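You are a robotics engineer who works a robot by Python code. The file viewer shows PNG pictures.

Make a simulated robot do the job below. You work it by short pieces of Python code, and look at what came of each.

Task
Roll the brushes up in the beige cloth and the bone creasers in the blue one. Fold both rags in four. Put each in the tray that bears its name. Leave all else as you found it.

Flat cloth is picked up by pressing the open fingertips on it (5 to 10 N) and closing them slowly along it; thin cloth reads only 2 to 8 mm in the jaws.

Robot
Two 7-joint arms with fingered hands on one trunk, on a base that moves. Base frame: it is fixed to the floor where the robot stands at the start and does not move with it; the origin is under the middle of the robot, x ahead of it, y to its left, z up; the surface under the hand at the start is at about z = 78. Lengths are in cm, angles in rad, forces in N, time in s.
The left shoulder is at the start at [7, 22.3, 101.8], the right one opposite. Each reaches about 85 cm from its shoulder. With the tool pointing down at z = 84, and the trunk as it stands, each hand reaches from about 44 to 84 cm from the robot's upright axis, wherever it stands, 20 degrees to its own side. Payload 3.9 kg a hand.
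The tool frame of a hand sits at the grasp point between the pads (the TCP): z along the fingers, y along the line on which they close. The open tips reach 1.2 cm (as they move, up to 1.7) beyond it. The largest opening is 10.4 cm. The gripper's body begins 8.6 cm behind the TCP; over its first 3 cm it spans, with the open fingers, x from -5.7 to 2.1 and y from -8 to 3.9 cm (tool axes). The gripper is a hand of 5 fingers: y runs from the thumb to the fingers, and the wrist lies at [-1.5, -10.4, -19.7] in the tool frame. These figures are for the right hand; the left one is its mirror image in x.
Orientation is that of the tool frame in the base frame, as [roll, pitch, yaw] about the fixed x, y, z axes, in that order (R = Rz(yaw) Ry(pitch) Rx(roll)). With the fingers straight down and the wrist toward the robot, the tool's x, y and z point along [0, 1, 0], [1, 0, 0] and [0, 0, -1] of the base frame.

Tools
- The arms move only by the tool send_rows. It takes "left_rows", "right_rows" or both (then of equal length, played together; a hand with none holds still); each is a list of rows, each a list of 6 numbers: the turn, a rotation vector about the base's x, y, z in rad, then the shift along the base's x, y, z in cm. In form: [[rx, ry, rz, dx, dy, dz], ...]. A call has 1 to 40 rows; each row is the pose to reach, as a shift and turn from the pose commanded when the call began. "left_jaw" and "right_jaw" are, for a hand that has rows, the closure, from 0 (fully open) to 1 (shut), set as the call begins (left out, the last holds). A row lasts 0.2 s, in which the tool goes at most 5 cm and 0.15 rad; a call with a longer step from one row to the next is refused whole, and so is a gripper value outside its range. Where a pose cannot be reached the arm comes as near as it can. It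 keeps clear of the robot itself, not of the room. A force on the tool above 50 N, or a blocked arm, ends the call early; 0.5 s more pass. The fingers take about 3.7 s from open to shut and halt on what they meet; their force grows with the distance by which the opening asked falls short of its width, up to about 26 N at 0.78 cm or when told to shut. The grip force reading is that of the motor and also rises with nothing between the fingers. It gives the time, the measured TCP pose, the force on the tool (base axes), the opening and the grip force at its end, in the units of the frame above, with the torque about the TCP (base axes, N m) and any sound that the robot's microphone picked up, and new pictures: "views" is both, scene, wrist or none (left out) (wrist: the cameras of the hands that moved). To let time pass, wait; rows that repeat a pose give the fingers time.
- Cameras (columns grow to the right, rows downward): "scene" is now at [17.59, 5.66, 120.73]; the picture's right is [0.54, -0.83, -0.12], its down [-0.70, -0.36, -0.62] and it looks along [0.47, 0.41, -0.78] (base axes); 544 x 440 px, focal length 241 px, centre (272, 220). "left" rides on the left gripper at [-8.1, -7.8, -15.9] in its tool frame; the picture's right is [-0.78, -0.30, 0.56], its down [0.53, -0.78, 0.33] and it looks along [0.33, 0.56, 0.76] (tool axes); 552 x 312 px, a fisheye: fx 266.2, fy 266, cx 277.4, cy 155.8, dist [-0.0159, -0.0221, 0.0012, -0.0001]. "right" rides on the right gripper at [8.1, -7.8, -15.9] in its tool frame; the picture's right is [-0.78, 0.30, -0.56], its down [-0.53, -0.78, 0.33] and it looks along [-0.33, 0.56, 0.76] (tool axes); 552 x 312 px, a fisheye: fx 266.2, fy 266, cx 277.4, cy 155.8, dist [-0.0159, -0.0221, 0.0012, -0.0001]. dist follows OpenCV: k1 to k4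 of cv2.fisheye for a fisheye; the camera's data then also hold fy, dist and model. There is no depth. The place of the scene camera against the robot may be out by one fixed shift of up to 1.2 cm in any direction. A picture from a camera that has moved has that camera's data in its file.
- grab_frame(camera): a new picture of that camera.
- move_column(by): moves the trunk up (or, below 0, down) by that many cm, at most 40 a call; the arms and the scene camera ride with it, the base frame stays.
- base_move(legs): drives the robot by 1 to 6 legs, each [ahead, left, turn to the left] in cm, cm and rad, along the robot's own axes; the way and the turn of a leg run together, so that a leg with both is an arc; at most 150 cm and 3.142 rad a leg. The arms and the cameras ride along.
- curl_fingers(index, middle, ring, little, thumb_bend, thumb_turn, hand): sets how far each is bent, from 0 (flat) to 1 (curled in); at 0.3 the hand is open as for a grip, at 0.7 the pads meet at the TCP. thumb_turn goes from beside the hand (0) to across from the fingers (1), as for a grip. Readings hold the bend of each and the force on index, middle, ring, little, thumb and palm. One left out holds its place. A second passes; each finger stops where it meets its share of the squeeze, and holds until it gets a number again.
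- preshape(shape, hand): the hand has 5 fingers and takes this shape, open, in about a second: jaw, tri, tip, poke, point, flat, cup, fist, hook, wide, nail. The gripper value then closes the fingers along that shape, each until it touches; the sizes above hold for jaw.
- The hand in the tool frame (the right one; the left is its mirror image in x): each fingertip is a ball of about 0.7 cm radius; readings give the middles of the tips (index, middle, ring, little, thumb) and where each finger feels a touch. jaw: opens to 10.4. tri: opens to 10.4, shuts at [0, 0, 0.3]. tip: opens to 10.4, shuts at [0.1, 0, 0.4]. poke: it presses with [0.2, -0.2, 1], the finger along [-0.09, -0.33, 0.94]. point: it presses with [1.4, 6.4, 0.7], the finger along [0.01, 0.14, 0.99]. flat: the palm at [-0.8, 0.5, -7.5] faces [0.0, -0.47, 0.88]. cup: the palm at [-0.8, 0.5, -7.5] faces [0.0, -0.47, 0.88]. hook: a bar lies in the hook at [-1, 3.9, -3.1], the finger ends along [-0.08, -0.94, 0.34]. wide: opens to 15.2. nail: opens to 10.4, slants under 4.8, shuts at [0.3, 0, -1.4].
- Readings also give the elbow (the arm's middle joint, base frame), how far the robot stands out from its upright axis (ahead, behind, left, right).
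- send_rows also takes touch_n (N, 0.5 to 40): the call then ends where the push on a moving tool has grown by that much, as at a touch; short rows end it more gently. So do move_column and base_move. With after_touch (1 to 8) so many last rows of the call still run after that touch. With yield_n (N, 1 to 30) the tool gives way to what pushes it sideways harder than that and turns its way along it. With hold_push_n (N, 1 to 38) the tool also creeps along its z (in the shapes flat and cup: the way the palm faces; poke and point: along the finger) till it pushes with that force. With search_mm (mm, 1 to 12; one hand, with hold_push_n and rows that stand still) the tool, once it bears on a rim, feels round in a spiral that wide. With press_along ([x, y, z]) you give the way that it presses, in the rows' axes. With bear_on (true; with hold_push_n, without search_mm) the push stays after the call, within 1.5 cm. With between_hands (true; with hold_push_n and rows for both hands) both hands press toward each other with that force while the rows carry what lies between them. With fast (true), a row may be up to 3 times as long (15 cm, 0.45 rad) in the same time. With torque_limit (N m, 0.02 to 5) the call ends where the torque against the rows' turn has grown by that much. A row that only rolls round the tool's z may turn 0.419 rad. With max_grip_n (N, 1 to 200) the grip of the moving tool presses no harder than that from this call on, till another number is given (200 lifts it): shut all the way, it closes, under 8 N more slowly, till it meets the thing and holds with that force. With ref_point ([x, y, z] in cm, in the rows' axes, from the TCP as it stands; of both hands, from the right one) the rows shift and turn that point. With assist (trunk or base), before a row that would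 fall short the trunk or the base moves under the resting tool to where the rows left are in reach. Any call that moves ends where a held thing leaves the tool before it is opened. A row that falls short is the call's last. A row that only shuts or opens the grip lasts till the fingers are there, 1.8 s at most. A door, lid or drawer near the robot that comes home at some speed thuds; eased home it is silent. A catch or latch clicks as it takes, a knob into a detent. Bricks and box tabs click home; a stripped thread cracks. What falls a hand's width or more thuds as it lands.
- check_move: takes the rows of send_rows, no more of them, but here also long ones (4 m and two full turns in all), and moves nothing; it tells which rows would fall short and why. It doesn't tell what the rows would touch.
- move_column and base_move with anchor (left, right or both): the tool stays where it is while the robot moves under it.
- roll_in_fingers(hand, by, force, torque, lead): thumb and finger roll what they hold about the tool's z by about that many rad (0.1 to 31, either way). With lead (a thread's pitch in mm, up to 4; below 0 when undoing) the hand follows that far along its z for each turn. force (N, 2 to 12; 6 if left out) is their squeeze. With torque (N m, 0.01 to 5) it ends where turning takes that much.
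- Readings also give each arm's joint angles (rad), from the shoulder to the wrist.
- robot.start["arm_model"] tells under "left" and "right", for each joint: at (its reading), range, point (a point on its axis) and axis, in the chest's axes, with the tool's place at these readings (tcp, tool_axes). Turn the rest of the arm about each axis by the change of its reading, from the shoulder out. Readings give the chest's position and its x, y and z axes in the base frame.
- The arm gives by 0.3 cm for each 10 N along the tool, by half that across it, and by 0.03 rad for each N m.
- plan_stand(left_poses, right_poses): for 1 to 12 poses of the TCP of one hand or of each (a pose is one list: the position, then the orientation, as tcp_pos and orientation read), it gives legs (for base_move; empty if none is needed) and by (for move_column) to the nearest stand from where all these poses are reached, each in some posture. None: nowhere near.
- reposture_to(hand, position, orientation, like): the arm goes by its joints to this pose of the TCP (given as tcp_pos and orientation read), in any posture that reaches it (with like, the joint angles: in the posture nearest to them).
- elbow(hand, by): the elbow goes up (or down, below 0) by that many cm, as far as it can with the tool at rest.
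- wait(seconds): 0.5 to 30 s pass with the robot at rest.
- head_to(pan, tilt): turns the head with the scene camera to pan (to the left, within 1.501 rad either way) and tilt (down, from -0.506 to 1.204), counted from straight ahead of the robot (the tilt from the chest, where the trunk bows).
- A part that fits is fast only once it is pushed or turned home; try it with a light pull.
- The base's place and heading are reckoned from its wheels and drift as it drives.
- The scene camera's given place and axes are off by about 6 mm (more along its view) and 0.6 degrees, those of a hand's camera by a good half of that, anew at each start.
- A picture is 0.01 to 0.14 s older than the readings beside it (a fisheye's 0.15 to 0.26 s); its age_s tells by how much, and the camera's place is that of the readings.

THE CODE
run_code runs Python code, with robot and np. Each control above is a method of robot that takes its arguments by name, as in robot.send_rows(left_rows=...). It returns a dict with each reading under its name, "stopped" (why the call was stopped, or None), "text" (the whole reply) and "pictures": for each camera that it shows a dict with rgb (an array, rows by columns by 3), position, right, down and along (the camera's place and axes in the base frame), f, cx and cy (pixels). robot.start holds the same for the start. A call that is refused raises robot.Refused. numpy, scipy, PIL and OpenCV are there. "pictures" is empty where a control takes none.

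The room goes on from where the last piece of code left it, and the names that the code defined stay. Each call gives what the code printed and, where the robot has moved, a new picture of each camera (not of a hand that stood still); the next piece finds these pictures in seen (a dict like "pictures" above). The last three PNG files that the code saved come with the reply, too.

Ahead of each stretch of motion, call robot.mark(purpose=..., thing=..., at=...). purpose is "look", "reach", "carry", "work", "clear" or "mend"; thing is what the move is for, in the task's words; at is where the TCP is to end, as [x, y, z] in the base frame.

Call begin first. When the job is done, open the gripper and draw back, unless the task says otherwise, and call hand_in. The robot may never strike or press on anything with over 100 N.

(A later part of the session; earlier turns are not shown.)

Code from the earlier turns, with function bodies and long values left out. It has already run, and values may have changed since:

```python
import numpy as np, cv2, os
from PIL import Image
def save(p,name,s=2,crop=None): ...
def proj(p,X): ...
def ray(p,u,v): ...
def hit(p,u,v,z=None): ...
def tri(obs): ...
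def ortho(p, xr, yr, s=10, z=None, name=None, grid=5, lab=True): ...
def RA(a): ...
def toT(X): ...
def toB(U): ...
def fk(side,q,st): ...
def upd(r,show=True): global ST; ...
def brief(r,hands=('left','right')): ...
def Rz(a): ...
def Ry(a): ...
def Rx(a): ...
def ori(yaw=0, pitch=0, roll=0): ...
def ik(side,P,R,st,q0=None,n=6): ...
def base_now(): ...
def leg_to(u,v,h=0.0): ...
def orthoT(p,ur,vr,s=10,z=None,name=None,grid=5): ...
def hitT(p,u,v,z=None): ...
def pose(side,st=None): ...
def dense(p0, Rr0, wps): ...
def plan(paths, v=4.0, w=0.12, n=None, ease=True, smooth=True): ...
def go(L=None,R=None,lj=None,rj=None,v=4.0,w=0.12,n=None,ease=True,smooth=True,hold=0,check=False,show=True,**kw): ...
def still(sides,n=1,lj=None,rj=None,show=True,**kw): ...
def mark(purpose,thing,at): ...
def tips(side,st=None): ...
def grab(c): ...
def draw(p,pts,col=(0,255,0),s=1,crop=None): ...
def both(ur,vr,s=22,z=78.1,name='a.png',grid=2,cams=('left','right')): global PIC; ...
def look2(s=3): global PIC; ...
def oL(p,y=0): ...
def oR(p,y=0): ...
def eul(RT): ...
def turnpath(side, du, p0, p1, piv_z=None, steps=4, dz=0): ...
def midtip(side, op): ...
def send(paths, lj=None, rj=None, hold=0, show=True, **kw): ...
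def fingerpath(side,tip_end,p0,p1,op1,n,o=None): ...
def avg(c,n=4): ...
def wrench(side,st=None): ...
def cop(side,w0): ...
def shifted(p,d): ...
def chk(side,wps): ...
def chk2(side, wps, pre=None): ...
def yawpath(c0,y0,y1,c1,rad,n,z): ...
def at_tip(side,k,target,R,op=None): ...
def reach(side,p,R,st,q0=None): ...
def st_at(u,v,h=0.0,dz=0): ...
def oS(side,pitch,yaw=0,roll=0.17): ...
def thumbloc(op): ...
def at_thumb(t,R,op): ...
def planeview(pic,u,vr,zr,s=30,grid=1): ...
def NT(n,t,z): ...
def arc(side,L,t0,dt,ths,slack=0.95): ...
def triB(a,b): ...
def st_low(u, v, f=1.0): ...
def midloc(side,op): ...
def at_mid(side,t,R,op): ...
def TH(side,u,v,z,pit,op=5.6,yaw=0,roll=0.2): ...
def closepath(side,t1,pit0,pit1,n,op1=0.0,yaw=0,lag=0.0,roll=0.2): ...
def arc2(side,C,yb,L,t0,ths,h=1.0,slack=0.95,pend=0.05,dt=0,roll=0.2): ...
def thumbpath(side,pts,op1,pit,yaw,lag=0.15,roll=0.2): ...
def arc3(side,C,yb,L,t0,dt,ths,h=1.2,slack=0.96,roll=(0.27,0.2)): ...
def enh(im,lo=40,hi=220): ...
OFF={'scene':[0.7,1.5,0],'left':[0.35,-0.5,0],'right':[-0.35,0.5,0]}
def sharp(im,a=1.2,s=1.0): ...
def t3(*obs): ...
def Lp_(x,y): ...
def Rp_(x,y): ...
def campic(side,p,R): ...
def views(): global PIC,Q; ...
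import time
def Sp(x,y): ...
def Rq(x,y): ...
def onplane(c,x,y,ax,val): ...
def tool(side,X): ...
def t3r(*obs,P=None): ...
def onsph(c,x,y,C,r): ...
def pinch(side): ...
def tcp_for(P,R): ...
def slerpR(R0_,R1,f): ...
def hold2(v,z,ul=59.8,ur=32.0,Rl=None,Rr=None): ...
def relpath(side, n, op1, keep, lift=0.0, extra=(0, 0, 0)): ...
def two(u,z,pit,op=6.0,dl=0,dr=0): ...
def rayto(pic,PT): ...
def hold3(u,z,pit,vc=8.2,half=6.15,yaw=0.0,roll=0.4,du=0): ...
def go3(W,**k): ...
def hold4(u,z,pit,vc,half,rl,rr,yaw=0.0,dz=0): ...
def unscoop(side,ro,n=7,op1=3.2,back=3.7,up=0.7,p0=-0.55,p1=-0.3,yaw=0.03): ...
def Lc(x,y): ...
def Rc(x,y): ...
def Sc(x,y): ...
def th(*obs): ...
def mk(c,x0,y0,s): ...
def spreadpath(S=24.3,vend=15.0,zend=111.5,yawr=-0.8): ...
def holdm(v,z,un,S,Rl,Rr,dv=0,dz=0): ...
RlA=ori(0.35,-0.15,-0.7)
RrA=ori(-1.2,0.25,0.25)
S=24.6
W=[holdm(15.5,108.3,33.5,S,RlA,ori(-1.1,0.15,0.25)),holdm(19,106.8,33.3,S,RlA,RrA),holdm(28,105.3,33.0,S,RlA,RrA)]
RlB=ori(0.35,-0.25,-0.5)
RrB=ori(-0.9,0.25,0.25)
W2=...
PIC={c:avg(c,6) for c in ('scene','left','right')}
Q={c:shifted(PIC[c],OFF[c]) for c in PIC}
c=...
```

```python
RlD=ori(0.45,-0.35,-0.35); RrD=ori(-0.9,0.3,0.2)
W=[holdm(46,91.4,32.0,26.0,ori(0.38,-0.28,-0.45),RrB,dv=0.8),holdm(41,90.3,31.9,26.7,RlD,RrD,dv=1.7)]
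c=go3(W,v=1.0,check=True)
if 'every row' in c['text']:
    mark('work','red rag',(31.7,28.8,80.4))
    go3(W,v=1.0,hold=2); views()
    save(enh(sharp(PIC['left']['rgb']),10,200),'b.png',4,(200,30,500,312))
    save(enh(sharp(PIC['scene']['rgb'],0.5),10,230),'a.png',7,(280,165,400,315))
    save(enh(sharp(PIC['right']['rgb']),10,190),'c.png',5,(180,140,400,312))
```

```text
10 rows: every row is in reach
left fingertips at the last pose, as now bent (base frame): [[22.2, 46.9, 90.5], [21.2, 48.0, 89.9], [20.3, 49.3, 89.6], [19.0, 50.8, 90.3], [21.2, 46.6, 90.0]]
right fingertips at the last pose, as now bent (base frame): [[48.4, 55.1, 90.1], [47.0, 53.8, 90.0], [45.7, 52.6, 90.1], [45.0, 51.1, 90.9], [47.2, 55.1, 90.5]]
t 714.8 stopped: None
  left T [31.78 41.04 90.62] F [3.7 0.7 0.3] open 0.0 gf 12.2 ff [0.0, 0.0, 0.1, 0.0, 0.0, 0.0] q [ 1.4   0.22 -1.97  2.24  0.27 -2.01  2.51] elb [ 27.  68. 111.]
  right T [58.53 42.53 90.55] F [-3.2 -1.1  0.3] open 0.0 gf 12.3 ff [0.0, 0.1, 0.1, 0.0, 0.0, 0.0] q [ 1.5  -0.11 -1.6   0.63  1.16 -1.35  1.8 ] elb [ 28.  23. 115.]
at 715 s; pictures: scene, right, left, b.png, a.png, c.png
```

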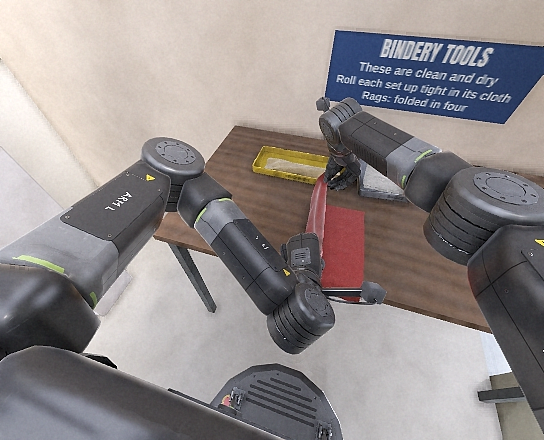

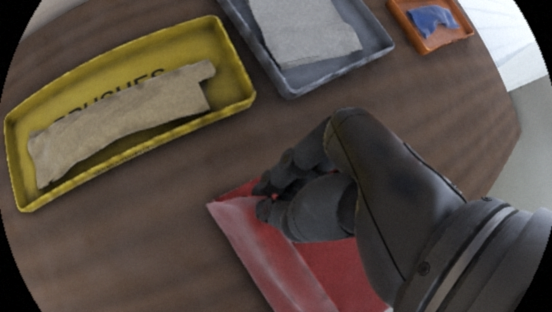

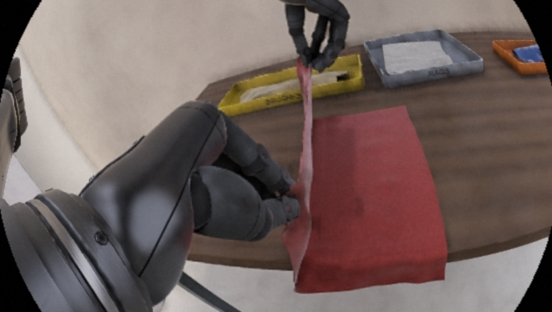

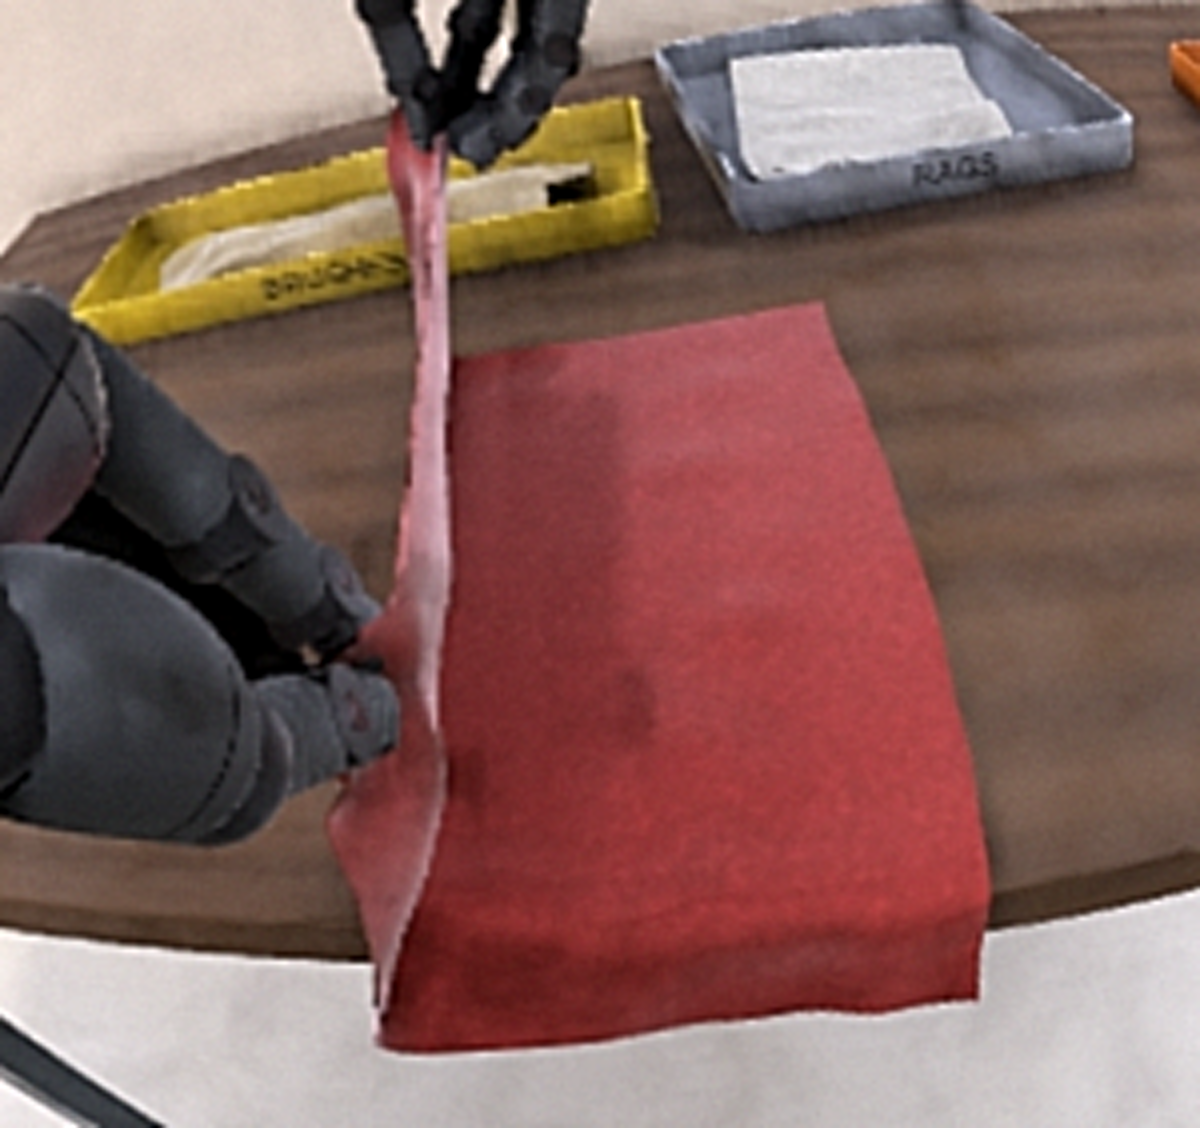

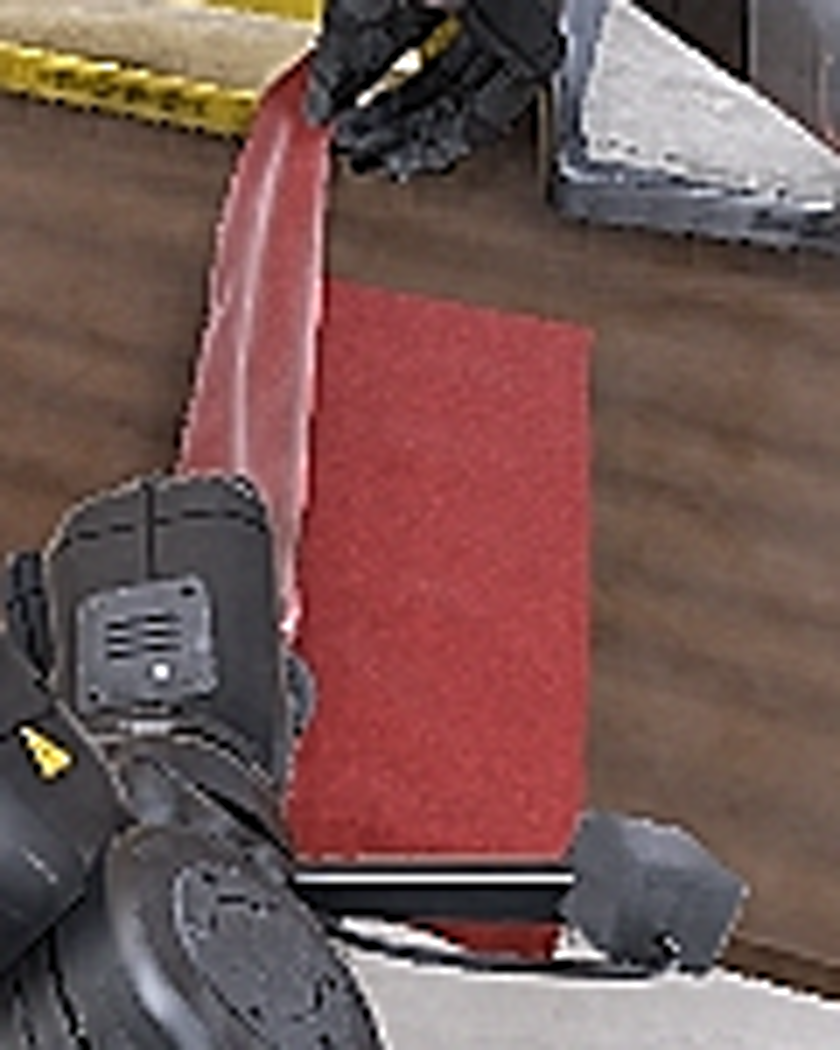

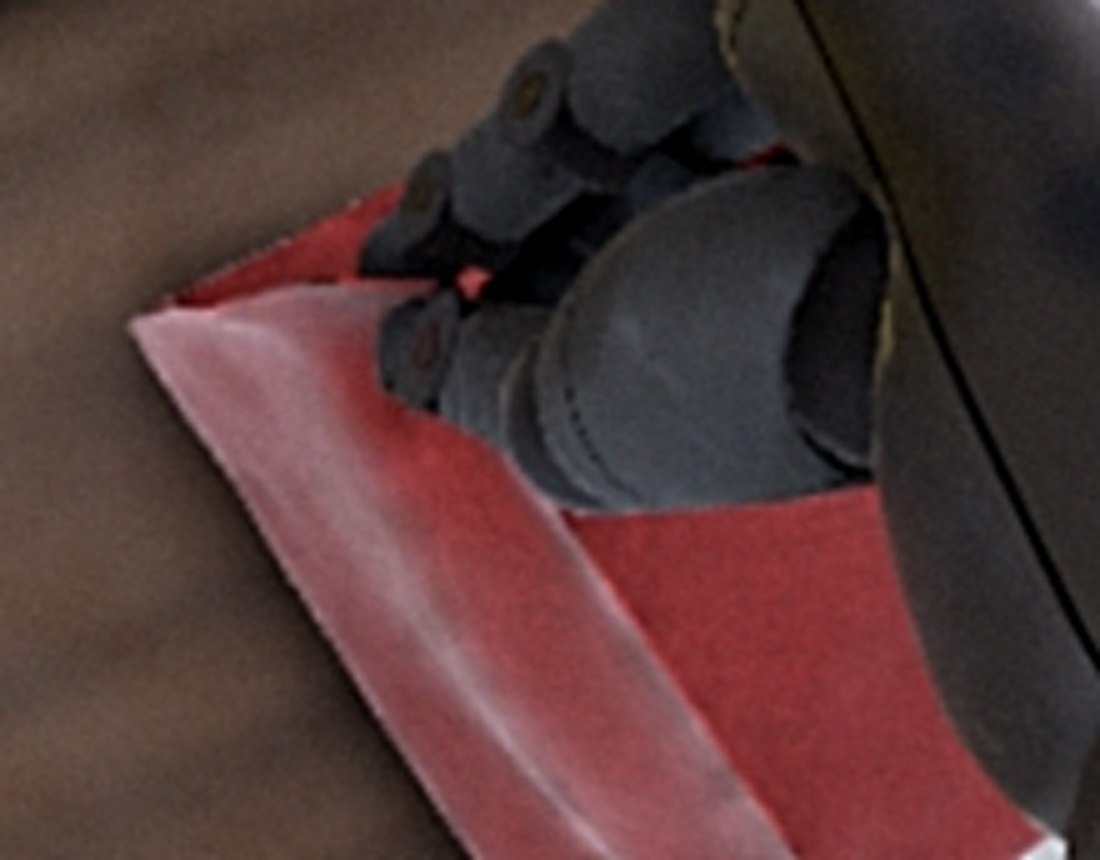

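```python
L_=mk('left',200,30,4); S_=mk('scene',280,165,7); R_=mk('right',180,140,5)
PM={'scene':Q['scene'],'left':PIC['left'],'right':PIC['right']}
for nm,o in dict(farc=L_(822,303),edge=L_(989,895),tabletop=L_(1100,875),mid=L_(905,560),fare=L_(460,358)).items():
    print(nm,onplane(*o,2,78.3),hitT(PIC['left'],o[1],o[2],78.3).round(1))
print('scene',onplane(*S_(593,328),2,78.3),onplane(*S_(585,800),2,78.3),onplane(*S_(330,281),2,78.3))
print('near corner',t3r(L_(978,998),S_(557,957),P=PM))
for z in (78.5,79.5,80.5): print('fold far',onplane(*R_(130,322),2,z),hitT(PIC['right'],*R_(130,322)[1:],z).round(1))
Image.fromarray(np.hstack([orthoT(Q[c],(24,66),(24,52),18,z=78.3,grid=2) for c in ('left','scene','right')])).save('c.png')
```

```text
farc [61.5 29.  78.3] [61.9 28.5 78.3]
edge [32.9 27.4 78.3] [33.3 26.9 78.3]
tabletop [33.  24.1 78.3] [33.3 23.6 78.3]
mid [45.4 28.3 78.3] [45.7 27.8 78.3]
fare [61.3 46.1 78.3] [61.6 45.6 78.3]
scene [61.2 28.8 78.3] [36.8 27.4 78.3] [60.6 41.  78.3]
near corner (array([30.4 , 27.64, 78.17]), array([0.18, 0.18]))
fold far [60.9 46.4 78.5] [60.5 46.9 78.5]
fold far [60.9 46.4 79.5] [60.5 46.9 79.5]
fold far [60.9 46.4 80.5] [60.5 46.9 80.5]
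at 715 s; pictures: c.png
```

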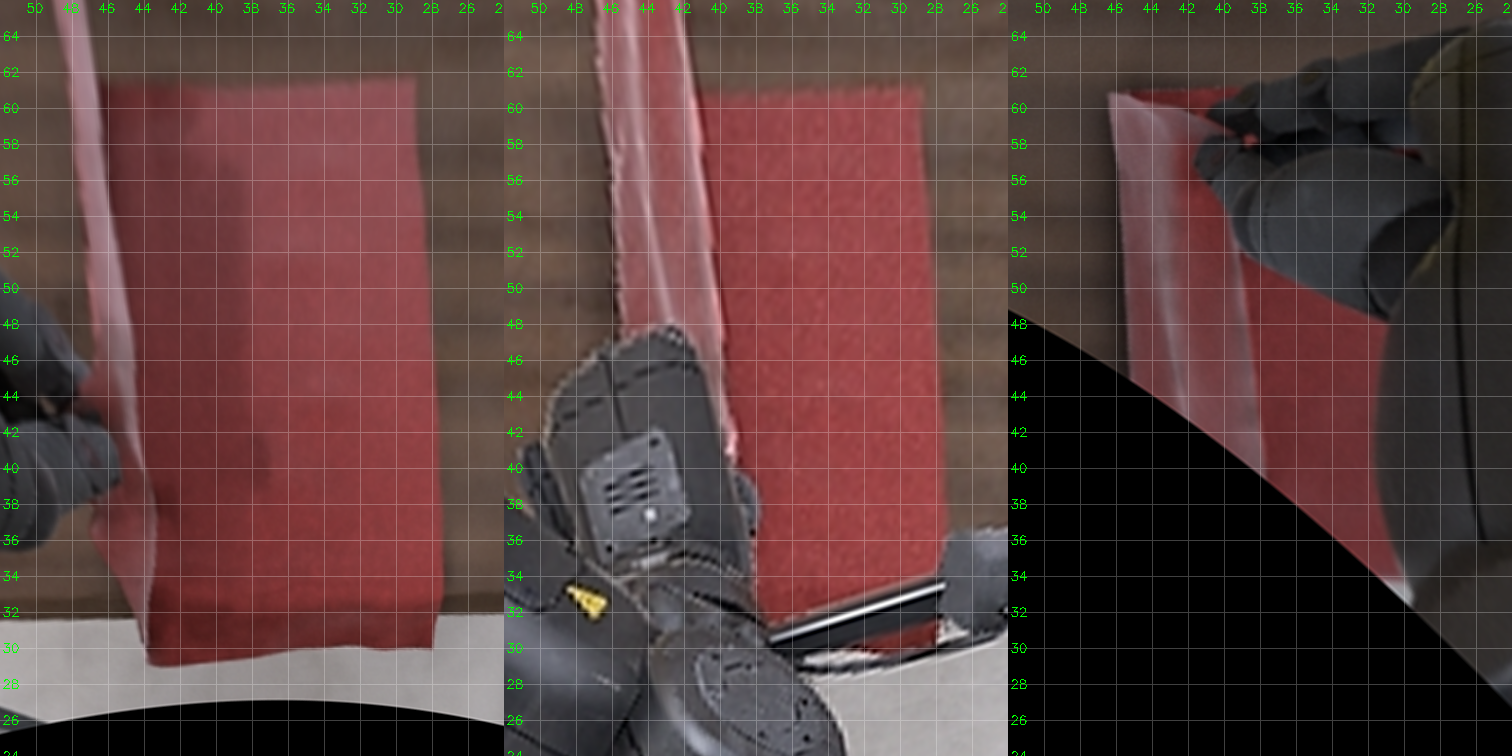

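```python
RlE=ori(0.52,-0.45,-0.18); RrE=ori(-0.75,0.38,0.12); S=26.2
W=[holdm(35.5,87.6,32.1,S,RlD,RrD,dv=1.6),holdm(31.2,84.0,32.2,S,RlE,RrE,dv=1.6),holdm(29.3,81.6,32.25,S,RlE,RrE,dv=1.6),holdm(28.7,80.3,32.25,S,RlE,RrE,dv=1.6)]
c=go3(W,v=[1.4,1.3,1.0,0.7],check=True)
if 'every row' in c['text']:
    go3(W,v=[1.4,1.3,1.0,0.7],hold=1); views()
    save(enh(sharp(PIC['left']['rgb']),10,200),'b.png',4,(150,30,450,312))
    save(enh(sharp(PIC['right']['rgb']),10,190),'a.png',4,(100,100,400,312))
    Image.fromarray(np.hstack([orthoT(Q[c],(24,66),(22,50),18,z=78.8,grid=2) for c in ('left','scene','right')])).save('c.png')
```

```text
17 rows: every row is in reach
left fingertips at the last pose, as now bent (base frame): [[25.7, 35.3, 80.5], [24.3, 36.2, 80.0], [23.1, 37.3, 80.1], [21.7, 38.4, 81.0], [24.4, 34.8, 80.1]]
right fingertips at the last pose, as now bent (base frame): [[51.1, 43.2, 80.1], [49.8, 41.7, 80.2], [48.8, 40.3, 80.3], [48.4, 38.7, 81.3], [49.9, 42.9, 80.5]]
t 719.5 stopped: None
  left T [31.96 28.65 80.59] F [1.7 0.2 0. ] open 0.0 gf 12.3 ff [0.1, 0.1, 0.1, 0.1, 0.0, 0.0] q [ 1.16 -0.3  -2.06  1.49  0.35 -2.    2.47] elb [ 23.  51. 105.]
  right T [58.6  30.11 80.69] F [-1.1 -1.3  0.5] open 0.0 gf 12.1 ff [0.1, 0.0, 0.0, 0.1, 0.0, 0.0] q [ 1.35  0.11 -1.62  0.61  1.24 -1.16  1.42] elb [ 28.  16. 110.]
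at 719 s; pictures: scene, right, left, b.png, a.png, c.png
```

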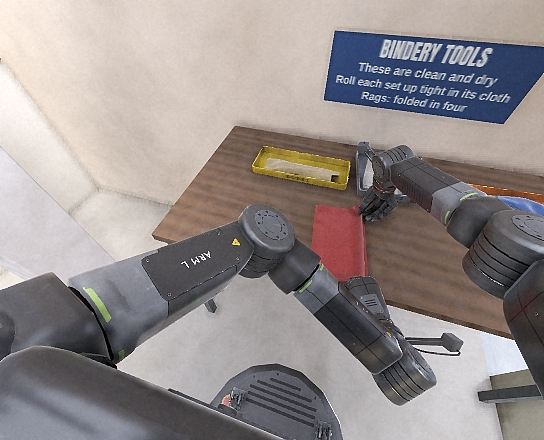

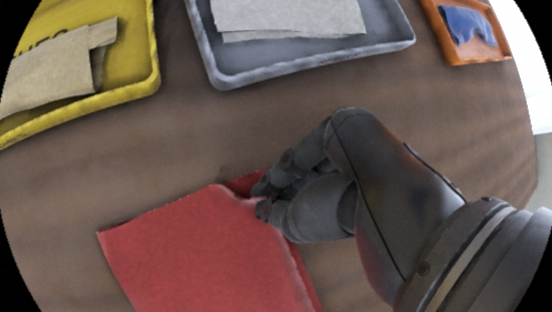

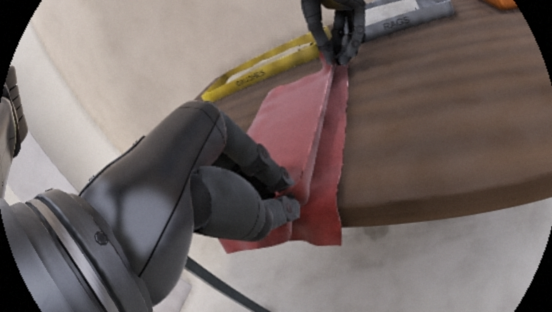

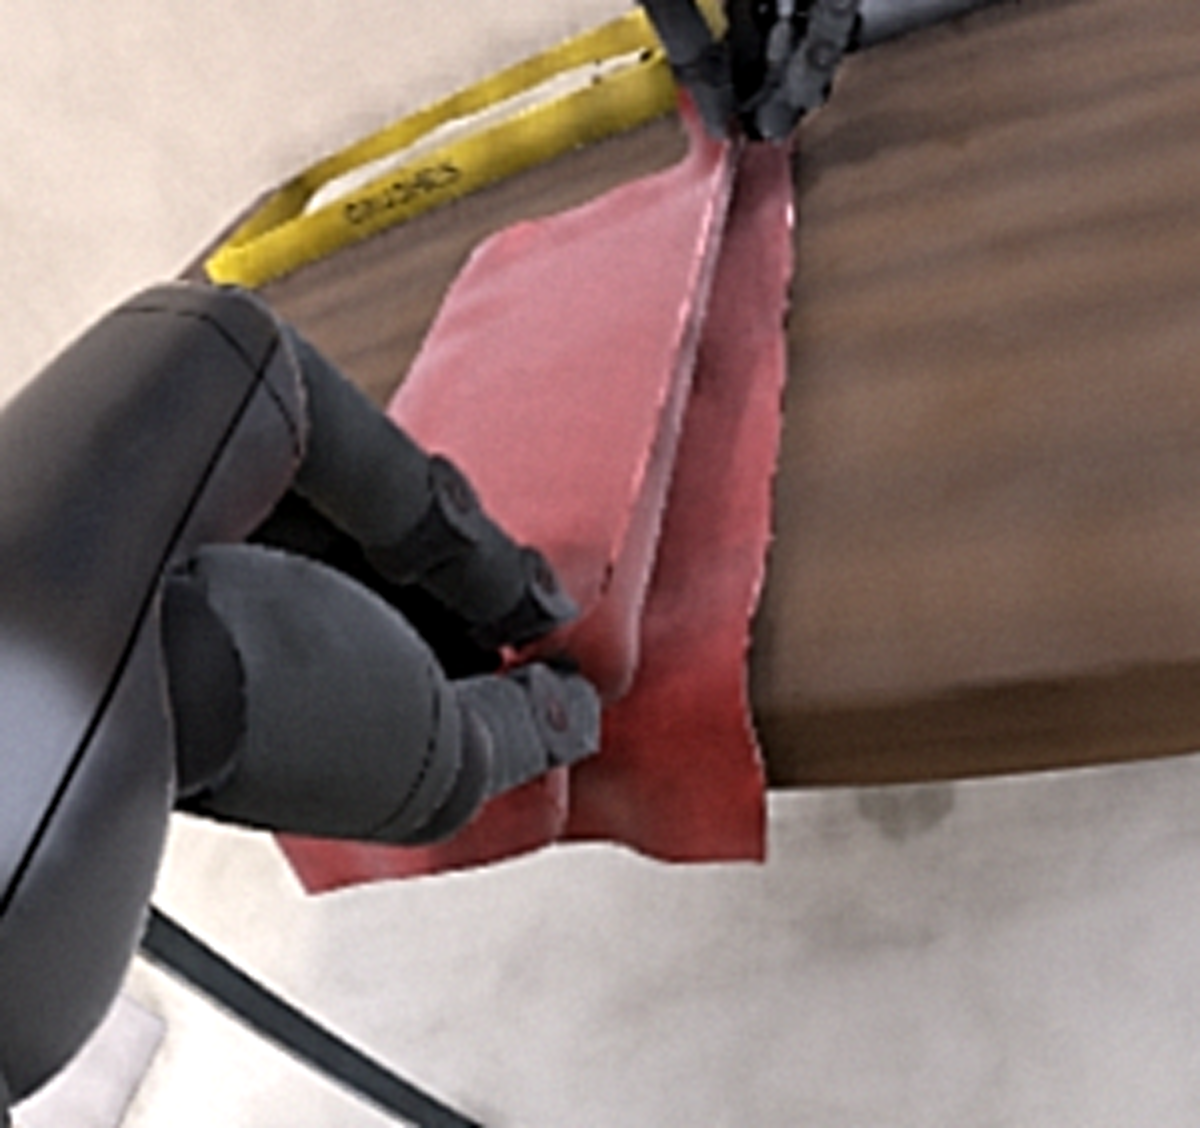

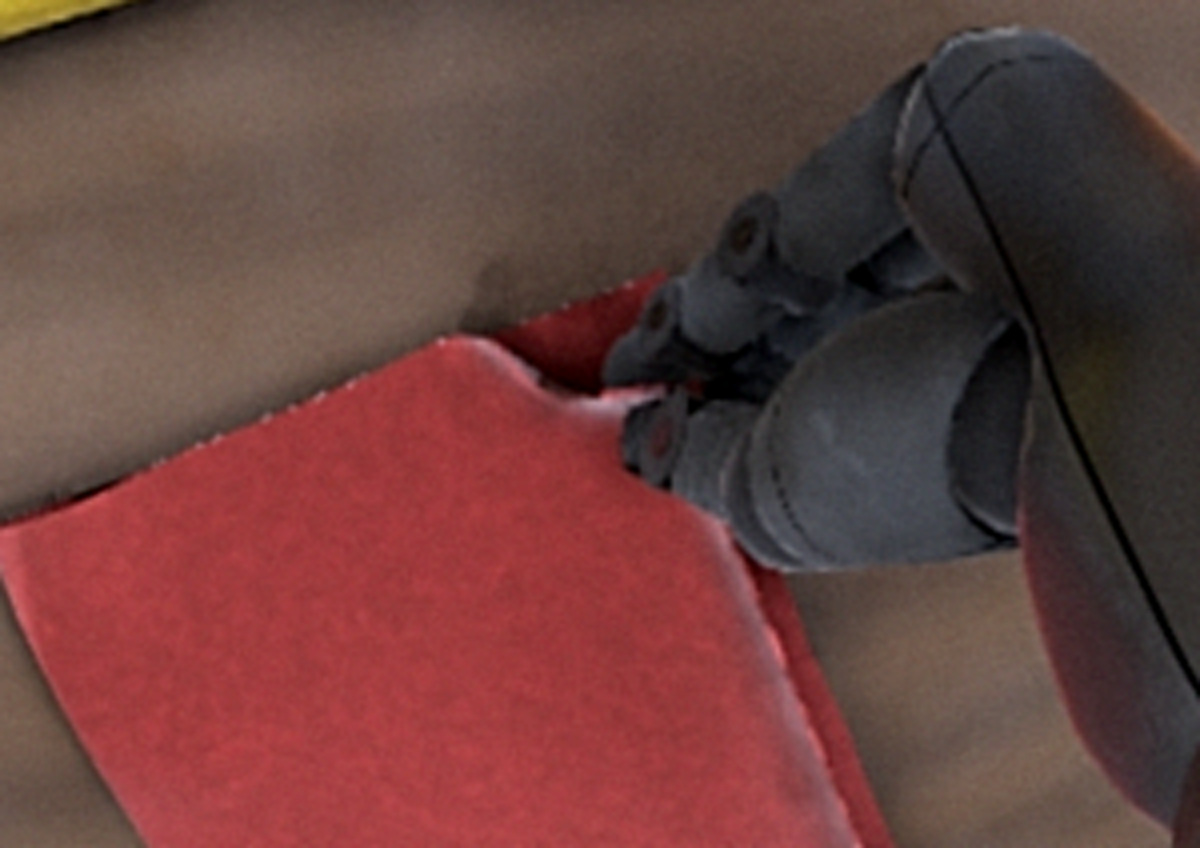

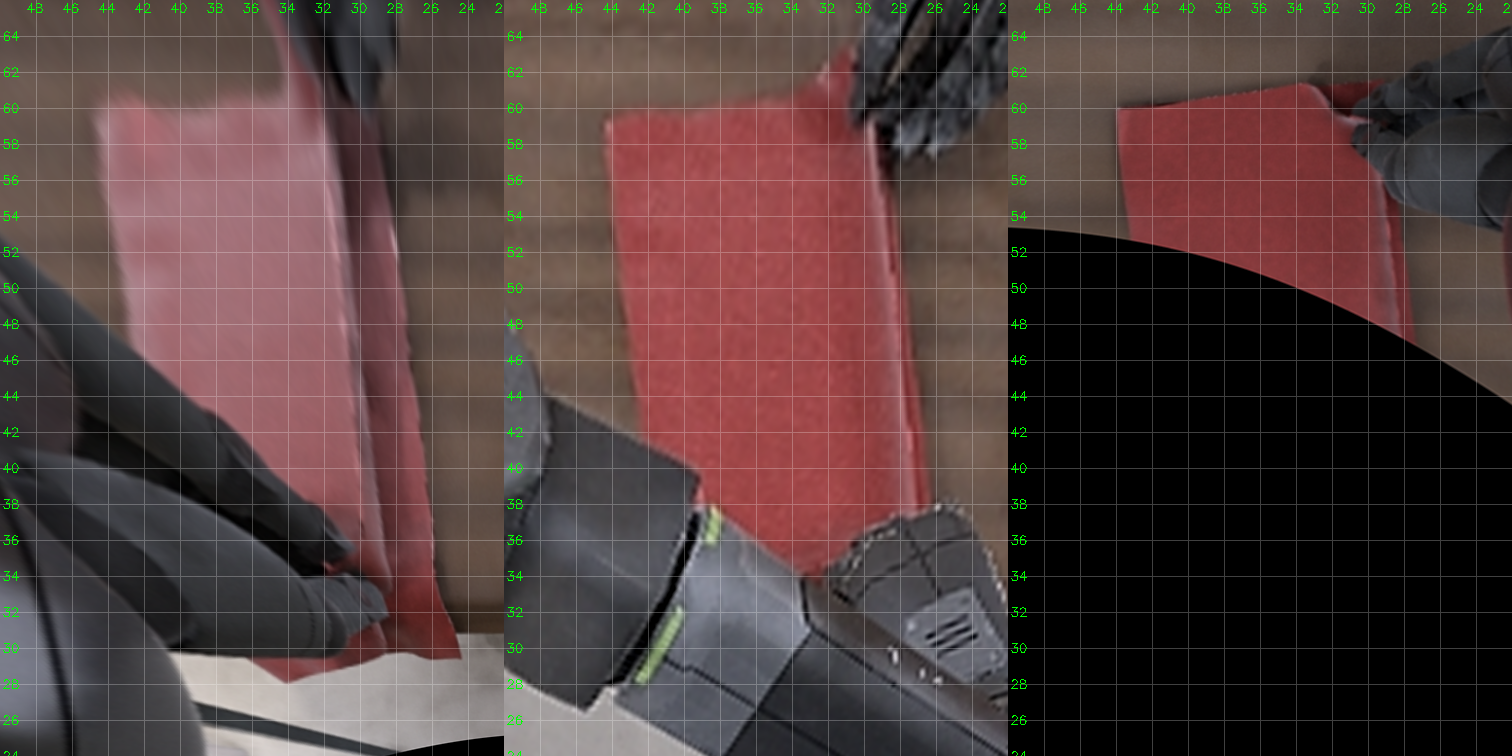

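```python
mark('clear','red rag',(26,33,80))
send({'left':relpath('left',6,2.6,1,0.3,(0,-0.4,0)),'right':relpath('right',6,2.6,4,0.3)},lj=0.75,rj=0.75)
pl,Rl=pose('left'); pr,Rr_=pose('right'); VC=33.2
Rp=[(pr+[1.0,-0.8,2.5],Rr_),(np.array([53,25,88.]),ori(-0.35,0,0.2)),(np.array([36,22.5,86.]),ori(0,-0.6,0.35)),TH('right',26,VC-6.7,74.5,-1.0,5.6,0,0.4)]
Lp=[(pl+[-1.3,-0.4,2.2],Rl),(np.array([28,33,84.5]),ori(0.25,-0.5,-0.3)),(np.array([26.5,39.5,81.5]),ori(0,-0.85,-0.4)),TH('left',26,VC+6.7,74.5,-1.0,5.6,0,0.4)]
c=go(L=Lp,R=Rp,v=[1.3,3,3.5,2.5],check=True)
VL,VR=VC+5.65,VC-5.65
W=[two(28.5,72.4,-1.3,6.0,0.5,-0.5),two(31.0,72.05,-1.45),two(33.7,72.05,-1.45),two(31.4,74.8,-1.55),two(30.6,76.9,-1.4)]
c=go(L=Lp+[w[0] for w in W],R=Rp+[w[1] for w in W],v=4.5,w=0.145,ease=False,check=True)
views()
save(enh(sharp(PIC['left']['rgb']),10,200),'b.png',4,(150,30,450,312))
save(enh(sharp(PIC['right']['rgb']),10,190),'a.png',4,(100,100,400,312))
```

```text
t 722.0 stopped: None
  left T [30.93 27.69 80.35] F [-0.2  0.  -0.2] open 2.71 gf 0.1 ff [0.0, 0.0, 0.0, 0.0, 0.0, 0.1] q [ 1.17 -0.35 -2.09  1.47  0.39 -2.01  2.5 ] elb [ 23.  50. 105.]
  right T [59.55 29.3  80.49] F [ 0.7 -1.2  0.3] open 2.67 gf 0.0 ff [0.0, 0.1, 0.1, 0.0, 0.1, 0.0] q [ 1.35  0.07 -1.6   0.5   1.26 -1.14  1.34] elb [ 28.  17. 110.]
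22 rows: left hand would fall short: row 3, 12, 13, 14, 15, 16, 17, 18, 19, 20, 21 (row 3: the arm would meet the robot's body; short by 0.6 cm and 0.0 rad; another posture of the arm reaches the last pose; with assist the robot looks for a place from which the rows are in reach)
left fingertips at the last pose, as now bent (base frame): [[19.4, 44.8, 79.3], [19.5, 46.5, 78.9], [19.4, 48.2, 78.8], [18.7, 50.0, 79.2], [17.1, 44.9, 75.7]]
right fingertips at the last pose, as now bent (base frame): [[22.0, 33.0, 79.2], [22.8, 31.6, 78.9], [23.5, 30.0, 78.7], [23.5, 28.0, 79.2], [20.1, 31.9, 75.7]]
20 rows: left hand would fall short: row 7, 8, 9, 10, 11, 12, 13, 14, 15, 16, 17, 18, 19, 20 (row 7: joint 3, 6, 7 at its end (1 is at the shoulder); short by 0.3 cm and 0.017 rad; another posture of the arm reaches the last pose; with assist the robot looks for a place from which the rows are in reach)
left fingertips at the last pose, as now bent (base frame): [[22.1, 44.4, 82.7], [22.3, 46.1, 82.5], [22.2, 47.8, 82.5], [21.4, 49.5, 82.8], [21.4, 44.8, 78.5]]
right fingertips at the last pose, as now bent (base frame): [[24.2, 34.6, 82.6], [25.2, 33.2, 82.5], [25.9, 31.6, 82.4], [25.7, 29.6, 82.7], [23.8, 33.9, 78.5]]
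at 722 s; pictures: scene, right, left, b.png, a.png
```

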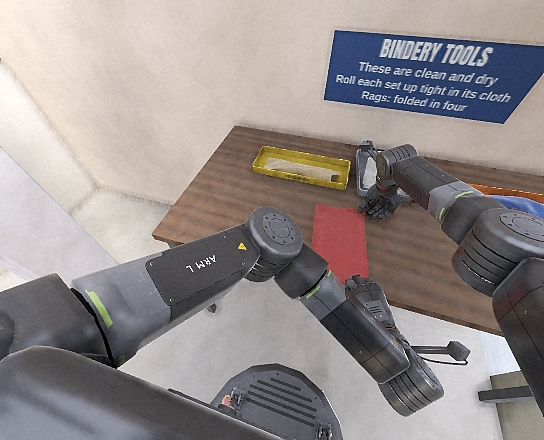

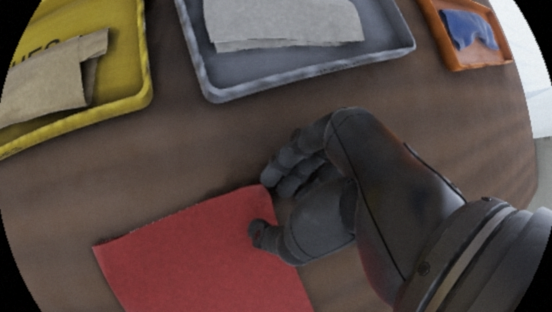

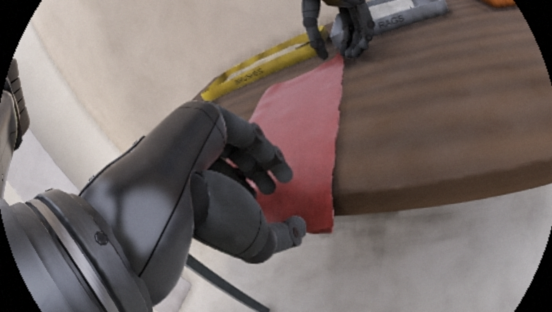

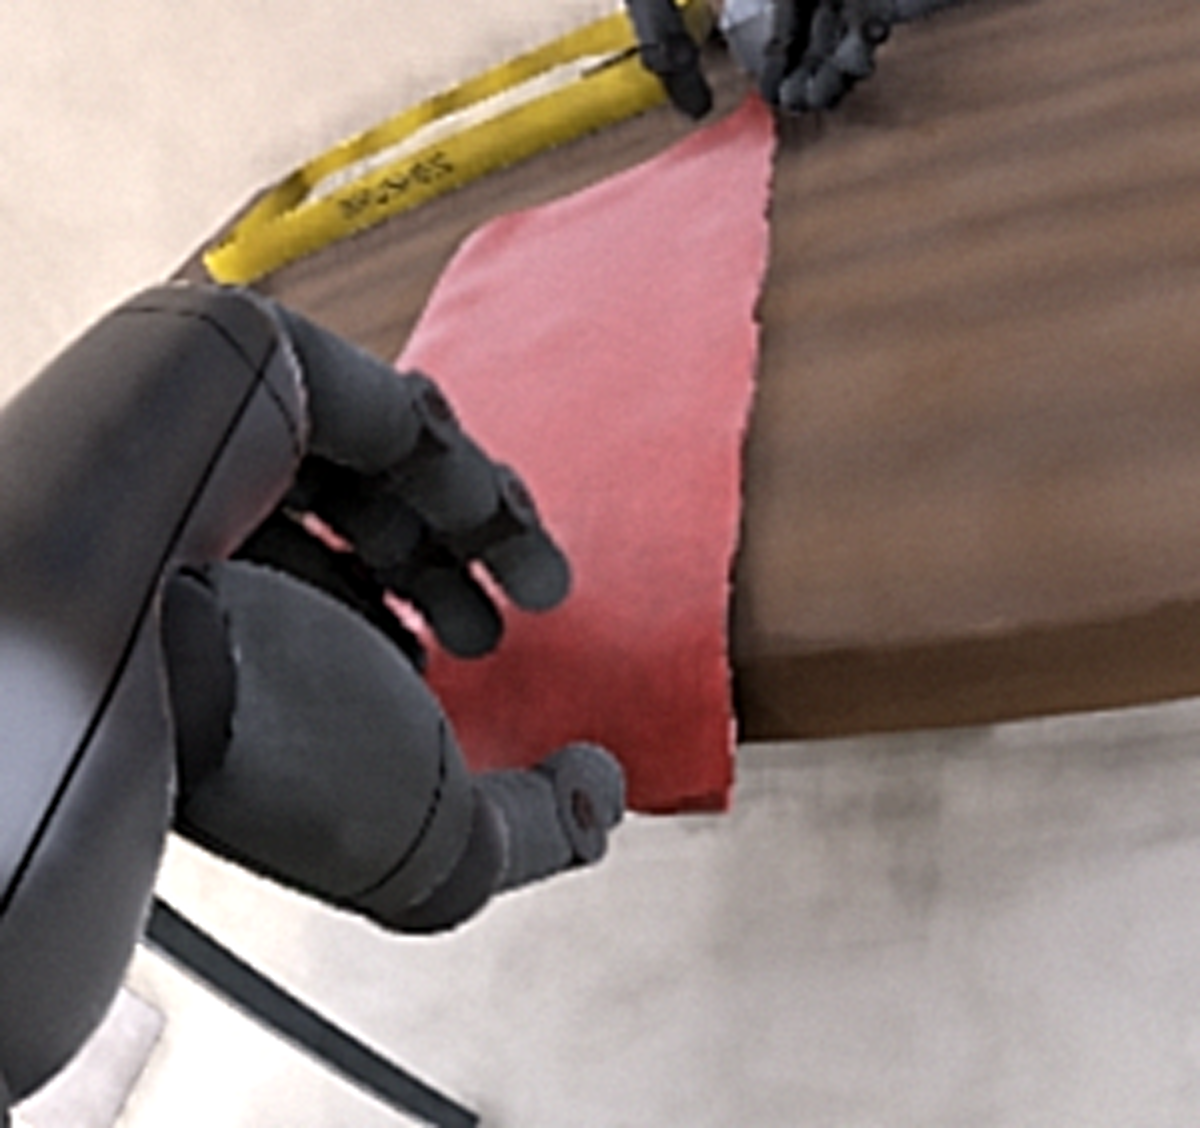

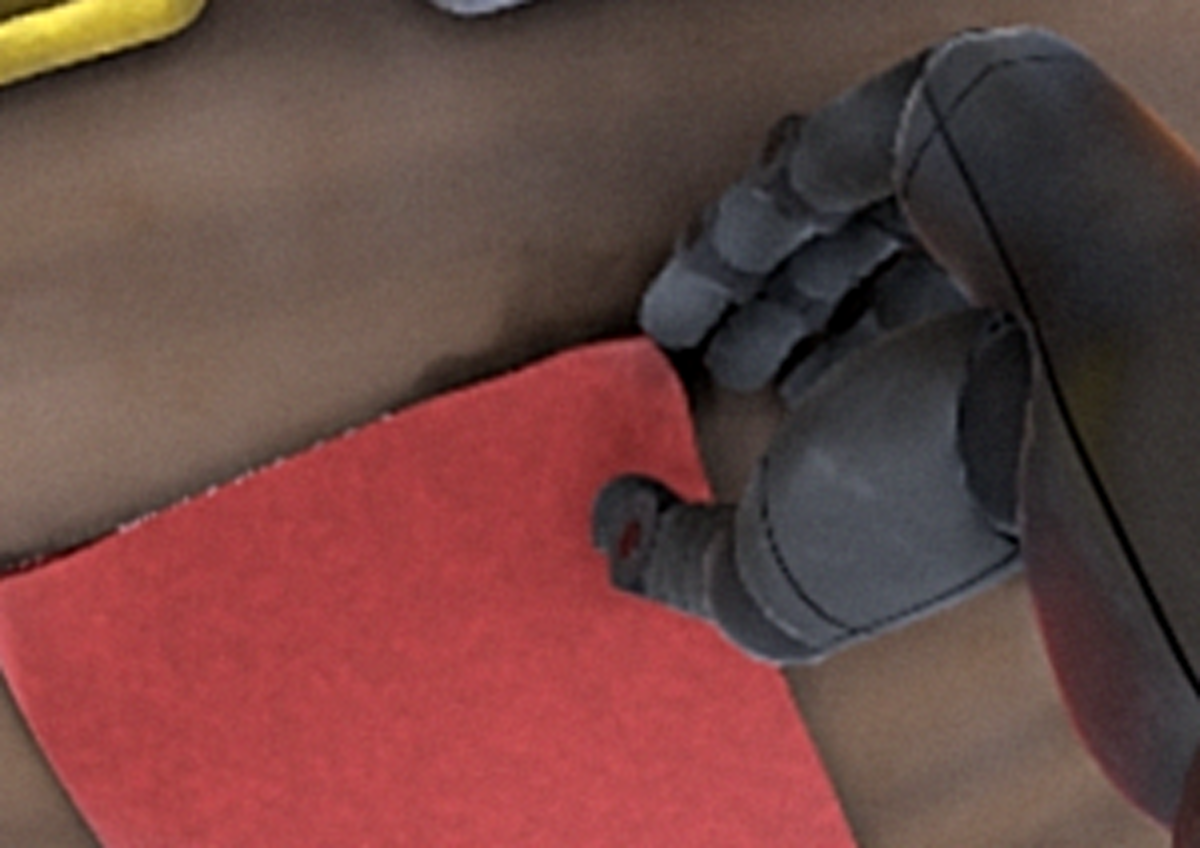

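```python
mark('reach','red rag',(31,33.2,78.5))
r=robot.base_move(legs=[leg_to(-7.6,33.0)],anchor='both'); upd(r,False); print(r['stopped'],base_now()); brief(r)
pl,Rl=pose('left'); pr,Rr_=pose('right')
Rp=[(pr+[1.0,-0.8,2.5],Rr_),(np.array([53,25,88.]),ori(-0.35,0,0.2)),(np.array([36,22.5,86.]),ori(0,-0.6,0.35)),TH('right',26,VC-6.7,74.5,-1.0,5.6,0,0.4)]
Lp=[(pl+[-0.6,0.2,2.2],Rl),(np.array([28,33,84.5]),ori(0.25,-0.5,-0.3)),(np.array([26.5,39.5,81.5]),ori(0,-0.85,-0.4)),TH('left',26,VC+6.7,74.5,-1.0,5.6,0,0.4)]
c=go(L=Lp,R=Rp,v=[1.3,3,3.5,2.5],check=True)
if 'every row' in c['text']:
    go(L=Lp,R=Rp,v=[1.3,3,3.5,2.5],lj=0.46,rj=0.46)
    views(); print(tips('left')[4],tips('right')[4])
    Image.fromarray(np.vstack([planeview(Q[c],30.3,(19,47),(71,82),s=45) for c in ('left','right')])).save('a.png')
    Image.fromarray(orthoT(Q['scene'],(24,66),(18,50),18,z=78.6,grid=2)).save('c.png')
```

```text
None (array([-7.05058835, 37.65822226]), 0.006000000000000005)
t 723.2 stopped: None
  left T [30.87 27.68 80.39] F [-0.4 -0.1 -0.1] open 2.71 gf 0.0 ff [0.0, 0.0, 0.0, 0.0, 0.1, 0.1] q [ 1.2  -0.28 -2.1   1.55  0.4  -2.01  2.53] elb [ 23.  49. 105.]
  right T [59.42 29.24 80.48] F [ 0.2 -1.3  0.1] open 2.67 gf 0.1 ff [0.0, 0.0, 0.0, 0.1, 0.0, 0.0] q [ 1.34 -0.12 -1.56  0.17  1.29 -1.11  1.19] elb [ 26.  21. 110.]
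22 rows: left hand would fall short: row 11, 12, 13, 14, 15, 16 (row 11: joint 3, 6 at its end (1 is at the shoulder); short by 0.4 cm and 0.017 rad; another posture of the arm reaches the last pose; with assist the robot looks for a place from which the rows are in reach)
right hand would fall short: row 1, 2, 3 (row 1: the arm is stretched; short by 0.6 cm and 0.0 rad; another posture of the arm reaches the last pose; with assist the robot looks for a place from which the rows are in reach)
left fingertips at the last pose, as now bent (base frame): [[19.4, 44.9, 79.3], [19.5, 46.5, 78.9], [19.4, 48.3, 78.8], [18.7, 50.0, 79.2], [17.2, 45.0, 75.7]]
right fingertips at the last pose, as now bent (ba
at 723 s; pictures: scene
```

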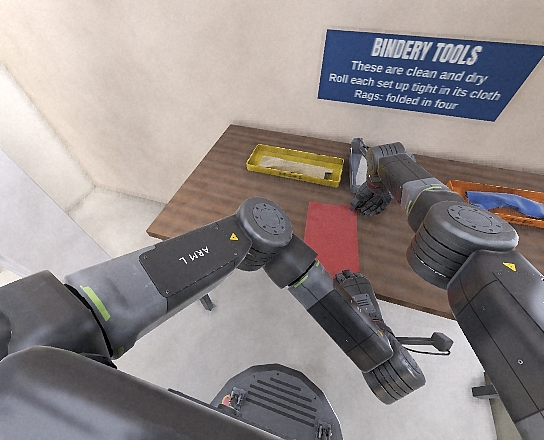

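```python
Rp=[(pr+[-0.1,-0.9,2.6],Rr_),(np.array([52,25,88.]),ori(-0.35,0,0.2)),(np.array([36,22.5,86.]),ori(0,-0.6,0.35)),TH('right',26,VC-6.7,74.5,-1.0,5.6,0,0.4)]
for l2,l3 in (((np.array([29,33,84.5]),ori(0.2,-0.45,-0.35)),(np.array([27.5,39.5,82]),ori(0,-0.7,-0.45))),((np.array([29,34,85.5]),ori(0.1,-0.4,-0.4)),(np.array([27.5,40,82]),ori(-0.1,-0.7,-0.5)))):
    Lp=[(pl+[-0.6,0.2,2.2],Rl),l2,l3,TH('left',26,VC+6.7,74.5,-1.0,5.6,0,0.4)]
    c=go(L=Lp,R=Rp,v=[1.3,3,3.5,2.5],check=True)
    print()
c=go(L=Lp+[w[0] for w in W],R=Rp+[w[1] for w in W],v=3.5,w=0.12,ease=False,check=True)
```

```text
22 rows: every row is in reach
left fingertips at the last pose, as now bent (base frame): [[19.4, 44.9, 79.3], [19.5, 46.5, 78.9], [19.4, 48.3, 78.8], [18.7, 50.0, 79.2], [17.2, 45.0, 75.7]]
right fingertips at the last pose, as now bent (base frame): [[22.0, 33.0, 79.2], [22.9, 31.6, 78.8], [23.5, 30.0, 78.7], [23.6, 28.0, 79.2], [20.1, 31.9, 75.7]]

22 rows: every row is in reach
left fingertips at the last pose, as now bent (base frame): [[19.4, 44.9, 79.3], [19.5, 46.5, 78.9], [19.4, 48.3, 78.8], [18.7, 50.0, 79.2], [17.2, 45.0, 75.7]]
right fingertips at the last pose, as now bent (base frame): [[22.0, 33.0, 79.2], [22.9, 31.6, 78.8], [23.5, 30.0, 78.7], [23.6, 28.0, 79.2], [20.1, 31.9, 75.7]]

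22 rows: every row is in reach
left fingertips at the last pose, as now bent (base frame): [[22.1, 44.4, 82.7], [22.4, 46.1, 82.5], [22.3, 47.8, 82.5], [21.4, 49.5, 82.8], [21.4, 44.9, 78.5]]
right fingertips at the last pose, as now bent (base frame): [[24.3, 34.6, 82.6], [25.3, 33.2, 82.4], [25.9, 31.6, 82.4], [25.8, 29.6, 82.7], [23.9, 33.9, 78.5]]
at 723 s; pictures: scene
```

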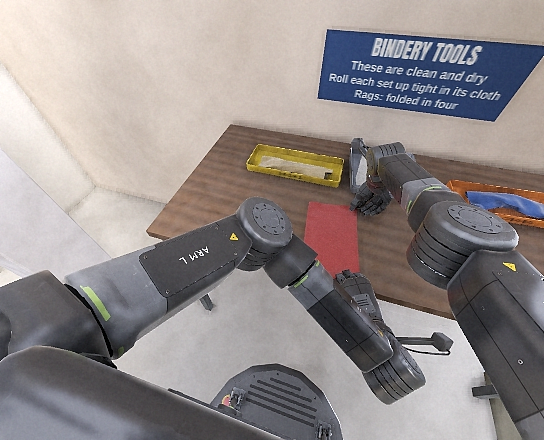

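```python
Lp=[(pl+[-0.6,0.2,2.2],Rl),(np.array([29,33,84.5]),ori(0.2,-0.45,-0.35)),(np.array([27.5,39.5,82]),ori(0,-0.7,-0.45)),TH('left',26,VC+6.7,74.5,-1.0,5.6,0,0.4)]
go(L=Lp,R=Rp,v=[1.3,3,3.5,2.5],lj=0.46,rj=0.46)
PIC={c:avg(c,5) for c in ('scene','left','right')}; Q={c:shifted(PIC[c],OFF[c]) for c in PIC}
print(tips('left')[4],tips('right')[4])
Image.fromarray(np.vstack([planeview(Q[c],30.3,(19,47),(71,82),s=45) for c in ('left','right')])).save('a.png')
Image.fromarray(orthoT(Q['scene'],(24,66),(18,50),18,z=78.6,grid=2)).save('c.png')
```

```text
t 728.9 stopped: None
  left T [27.8  40.06 77.62] F [-0.5  0.2  0.6] open 5.48 gf 0.0 ff [0.1, 0.0, 0.0, 0.0, 0.0, 0.0] q [ 0.8   0.44 -2.21  1.76 -1.18 -1.66  2.34] elb [15. 73. 96.]
  right T [27.75 26.42 77.62] F [ 1.  -0.3 -0.6] open 5.58 gf 0.0 ff [0.0, 0.0, 0.0, 0.0, 0.0, 0.0] q [ 0.67  0.75 -2.03  1.82 -1.41 -1.48  2.44] elb [10. -6. 98.]
[25.97636409 39.92777889 74.44971495] [26.00207336 26.55182339 74.34592171]
at 729 s; pictures: scene, right, left, a.png, c.png
```

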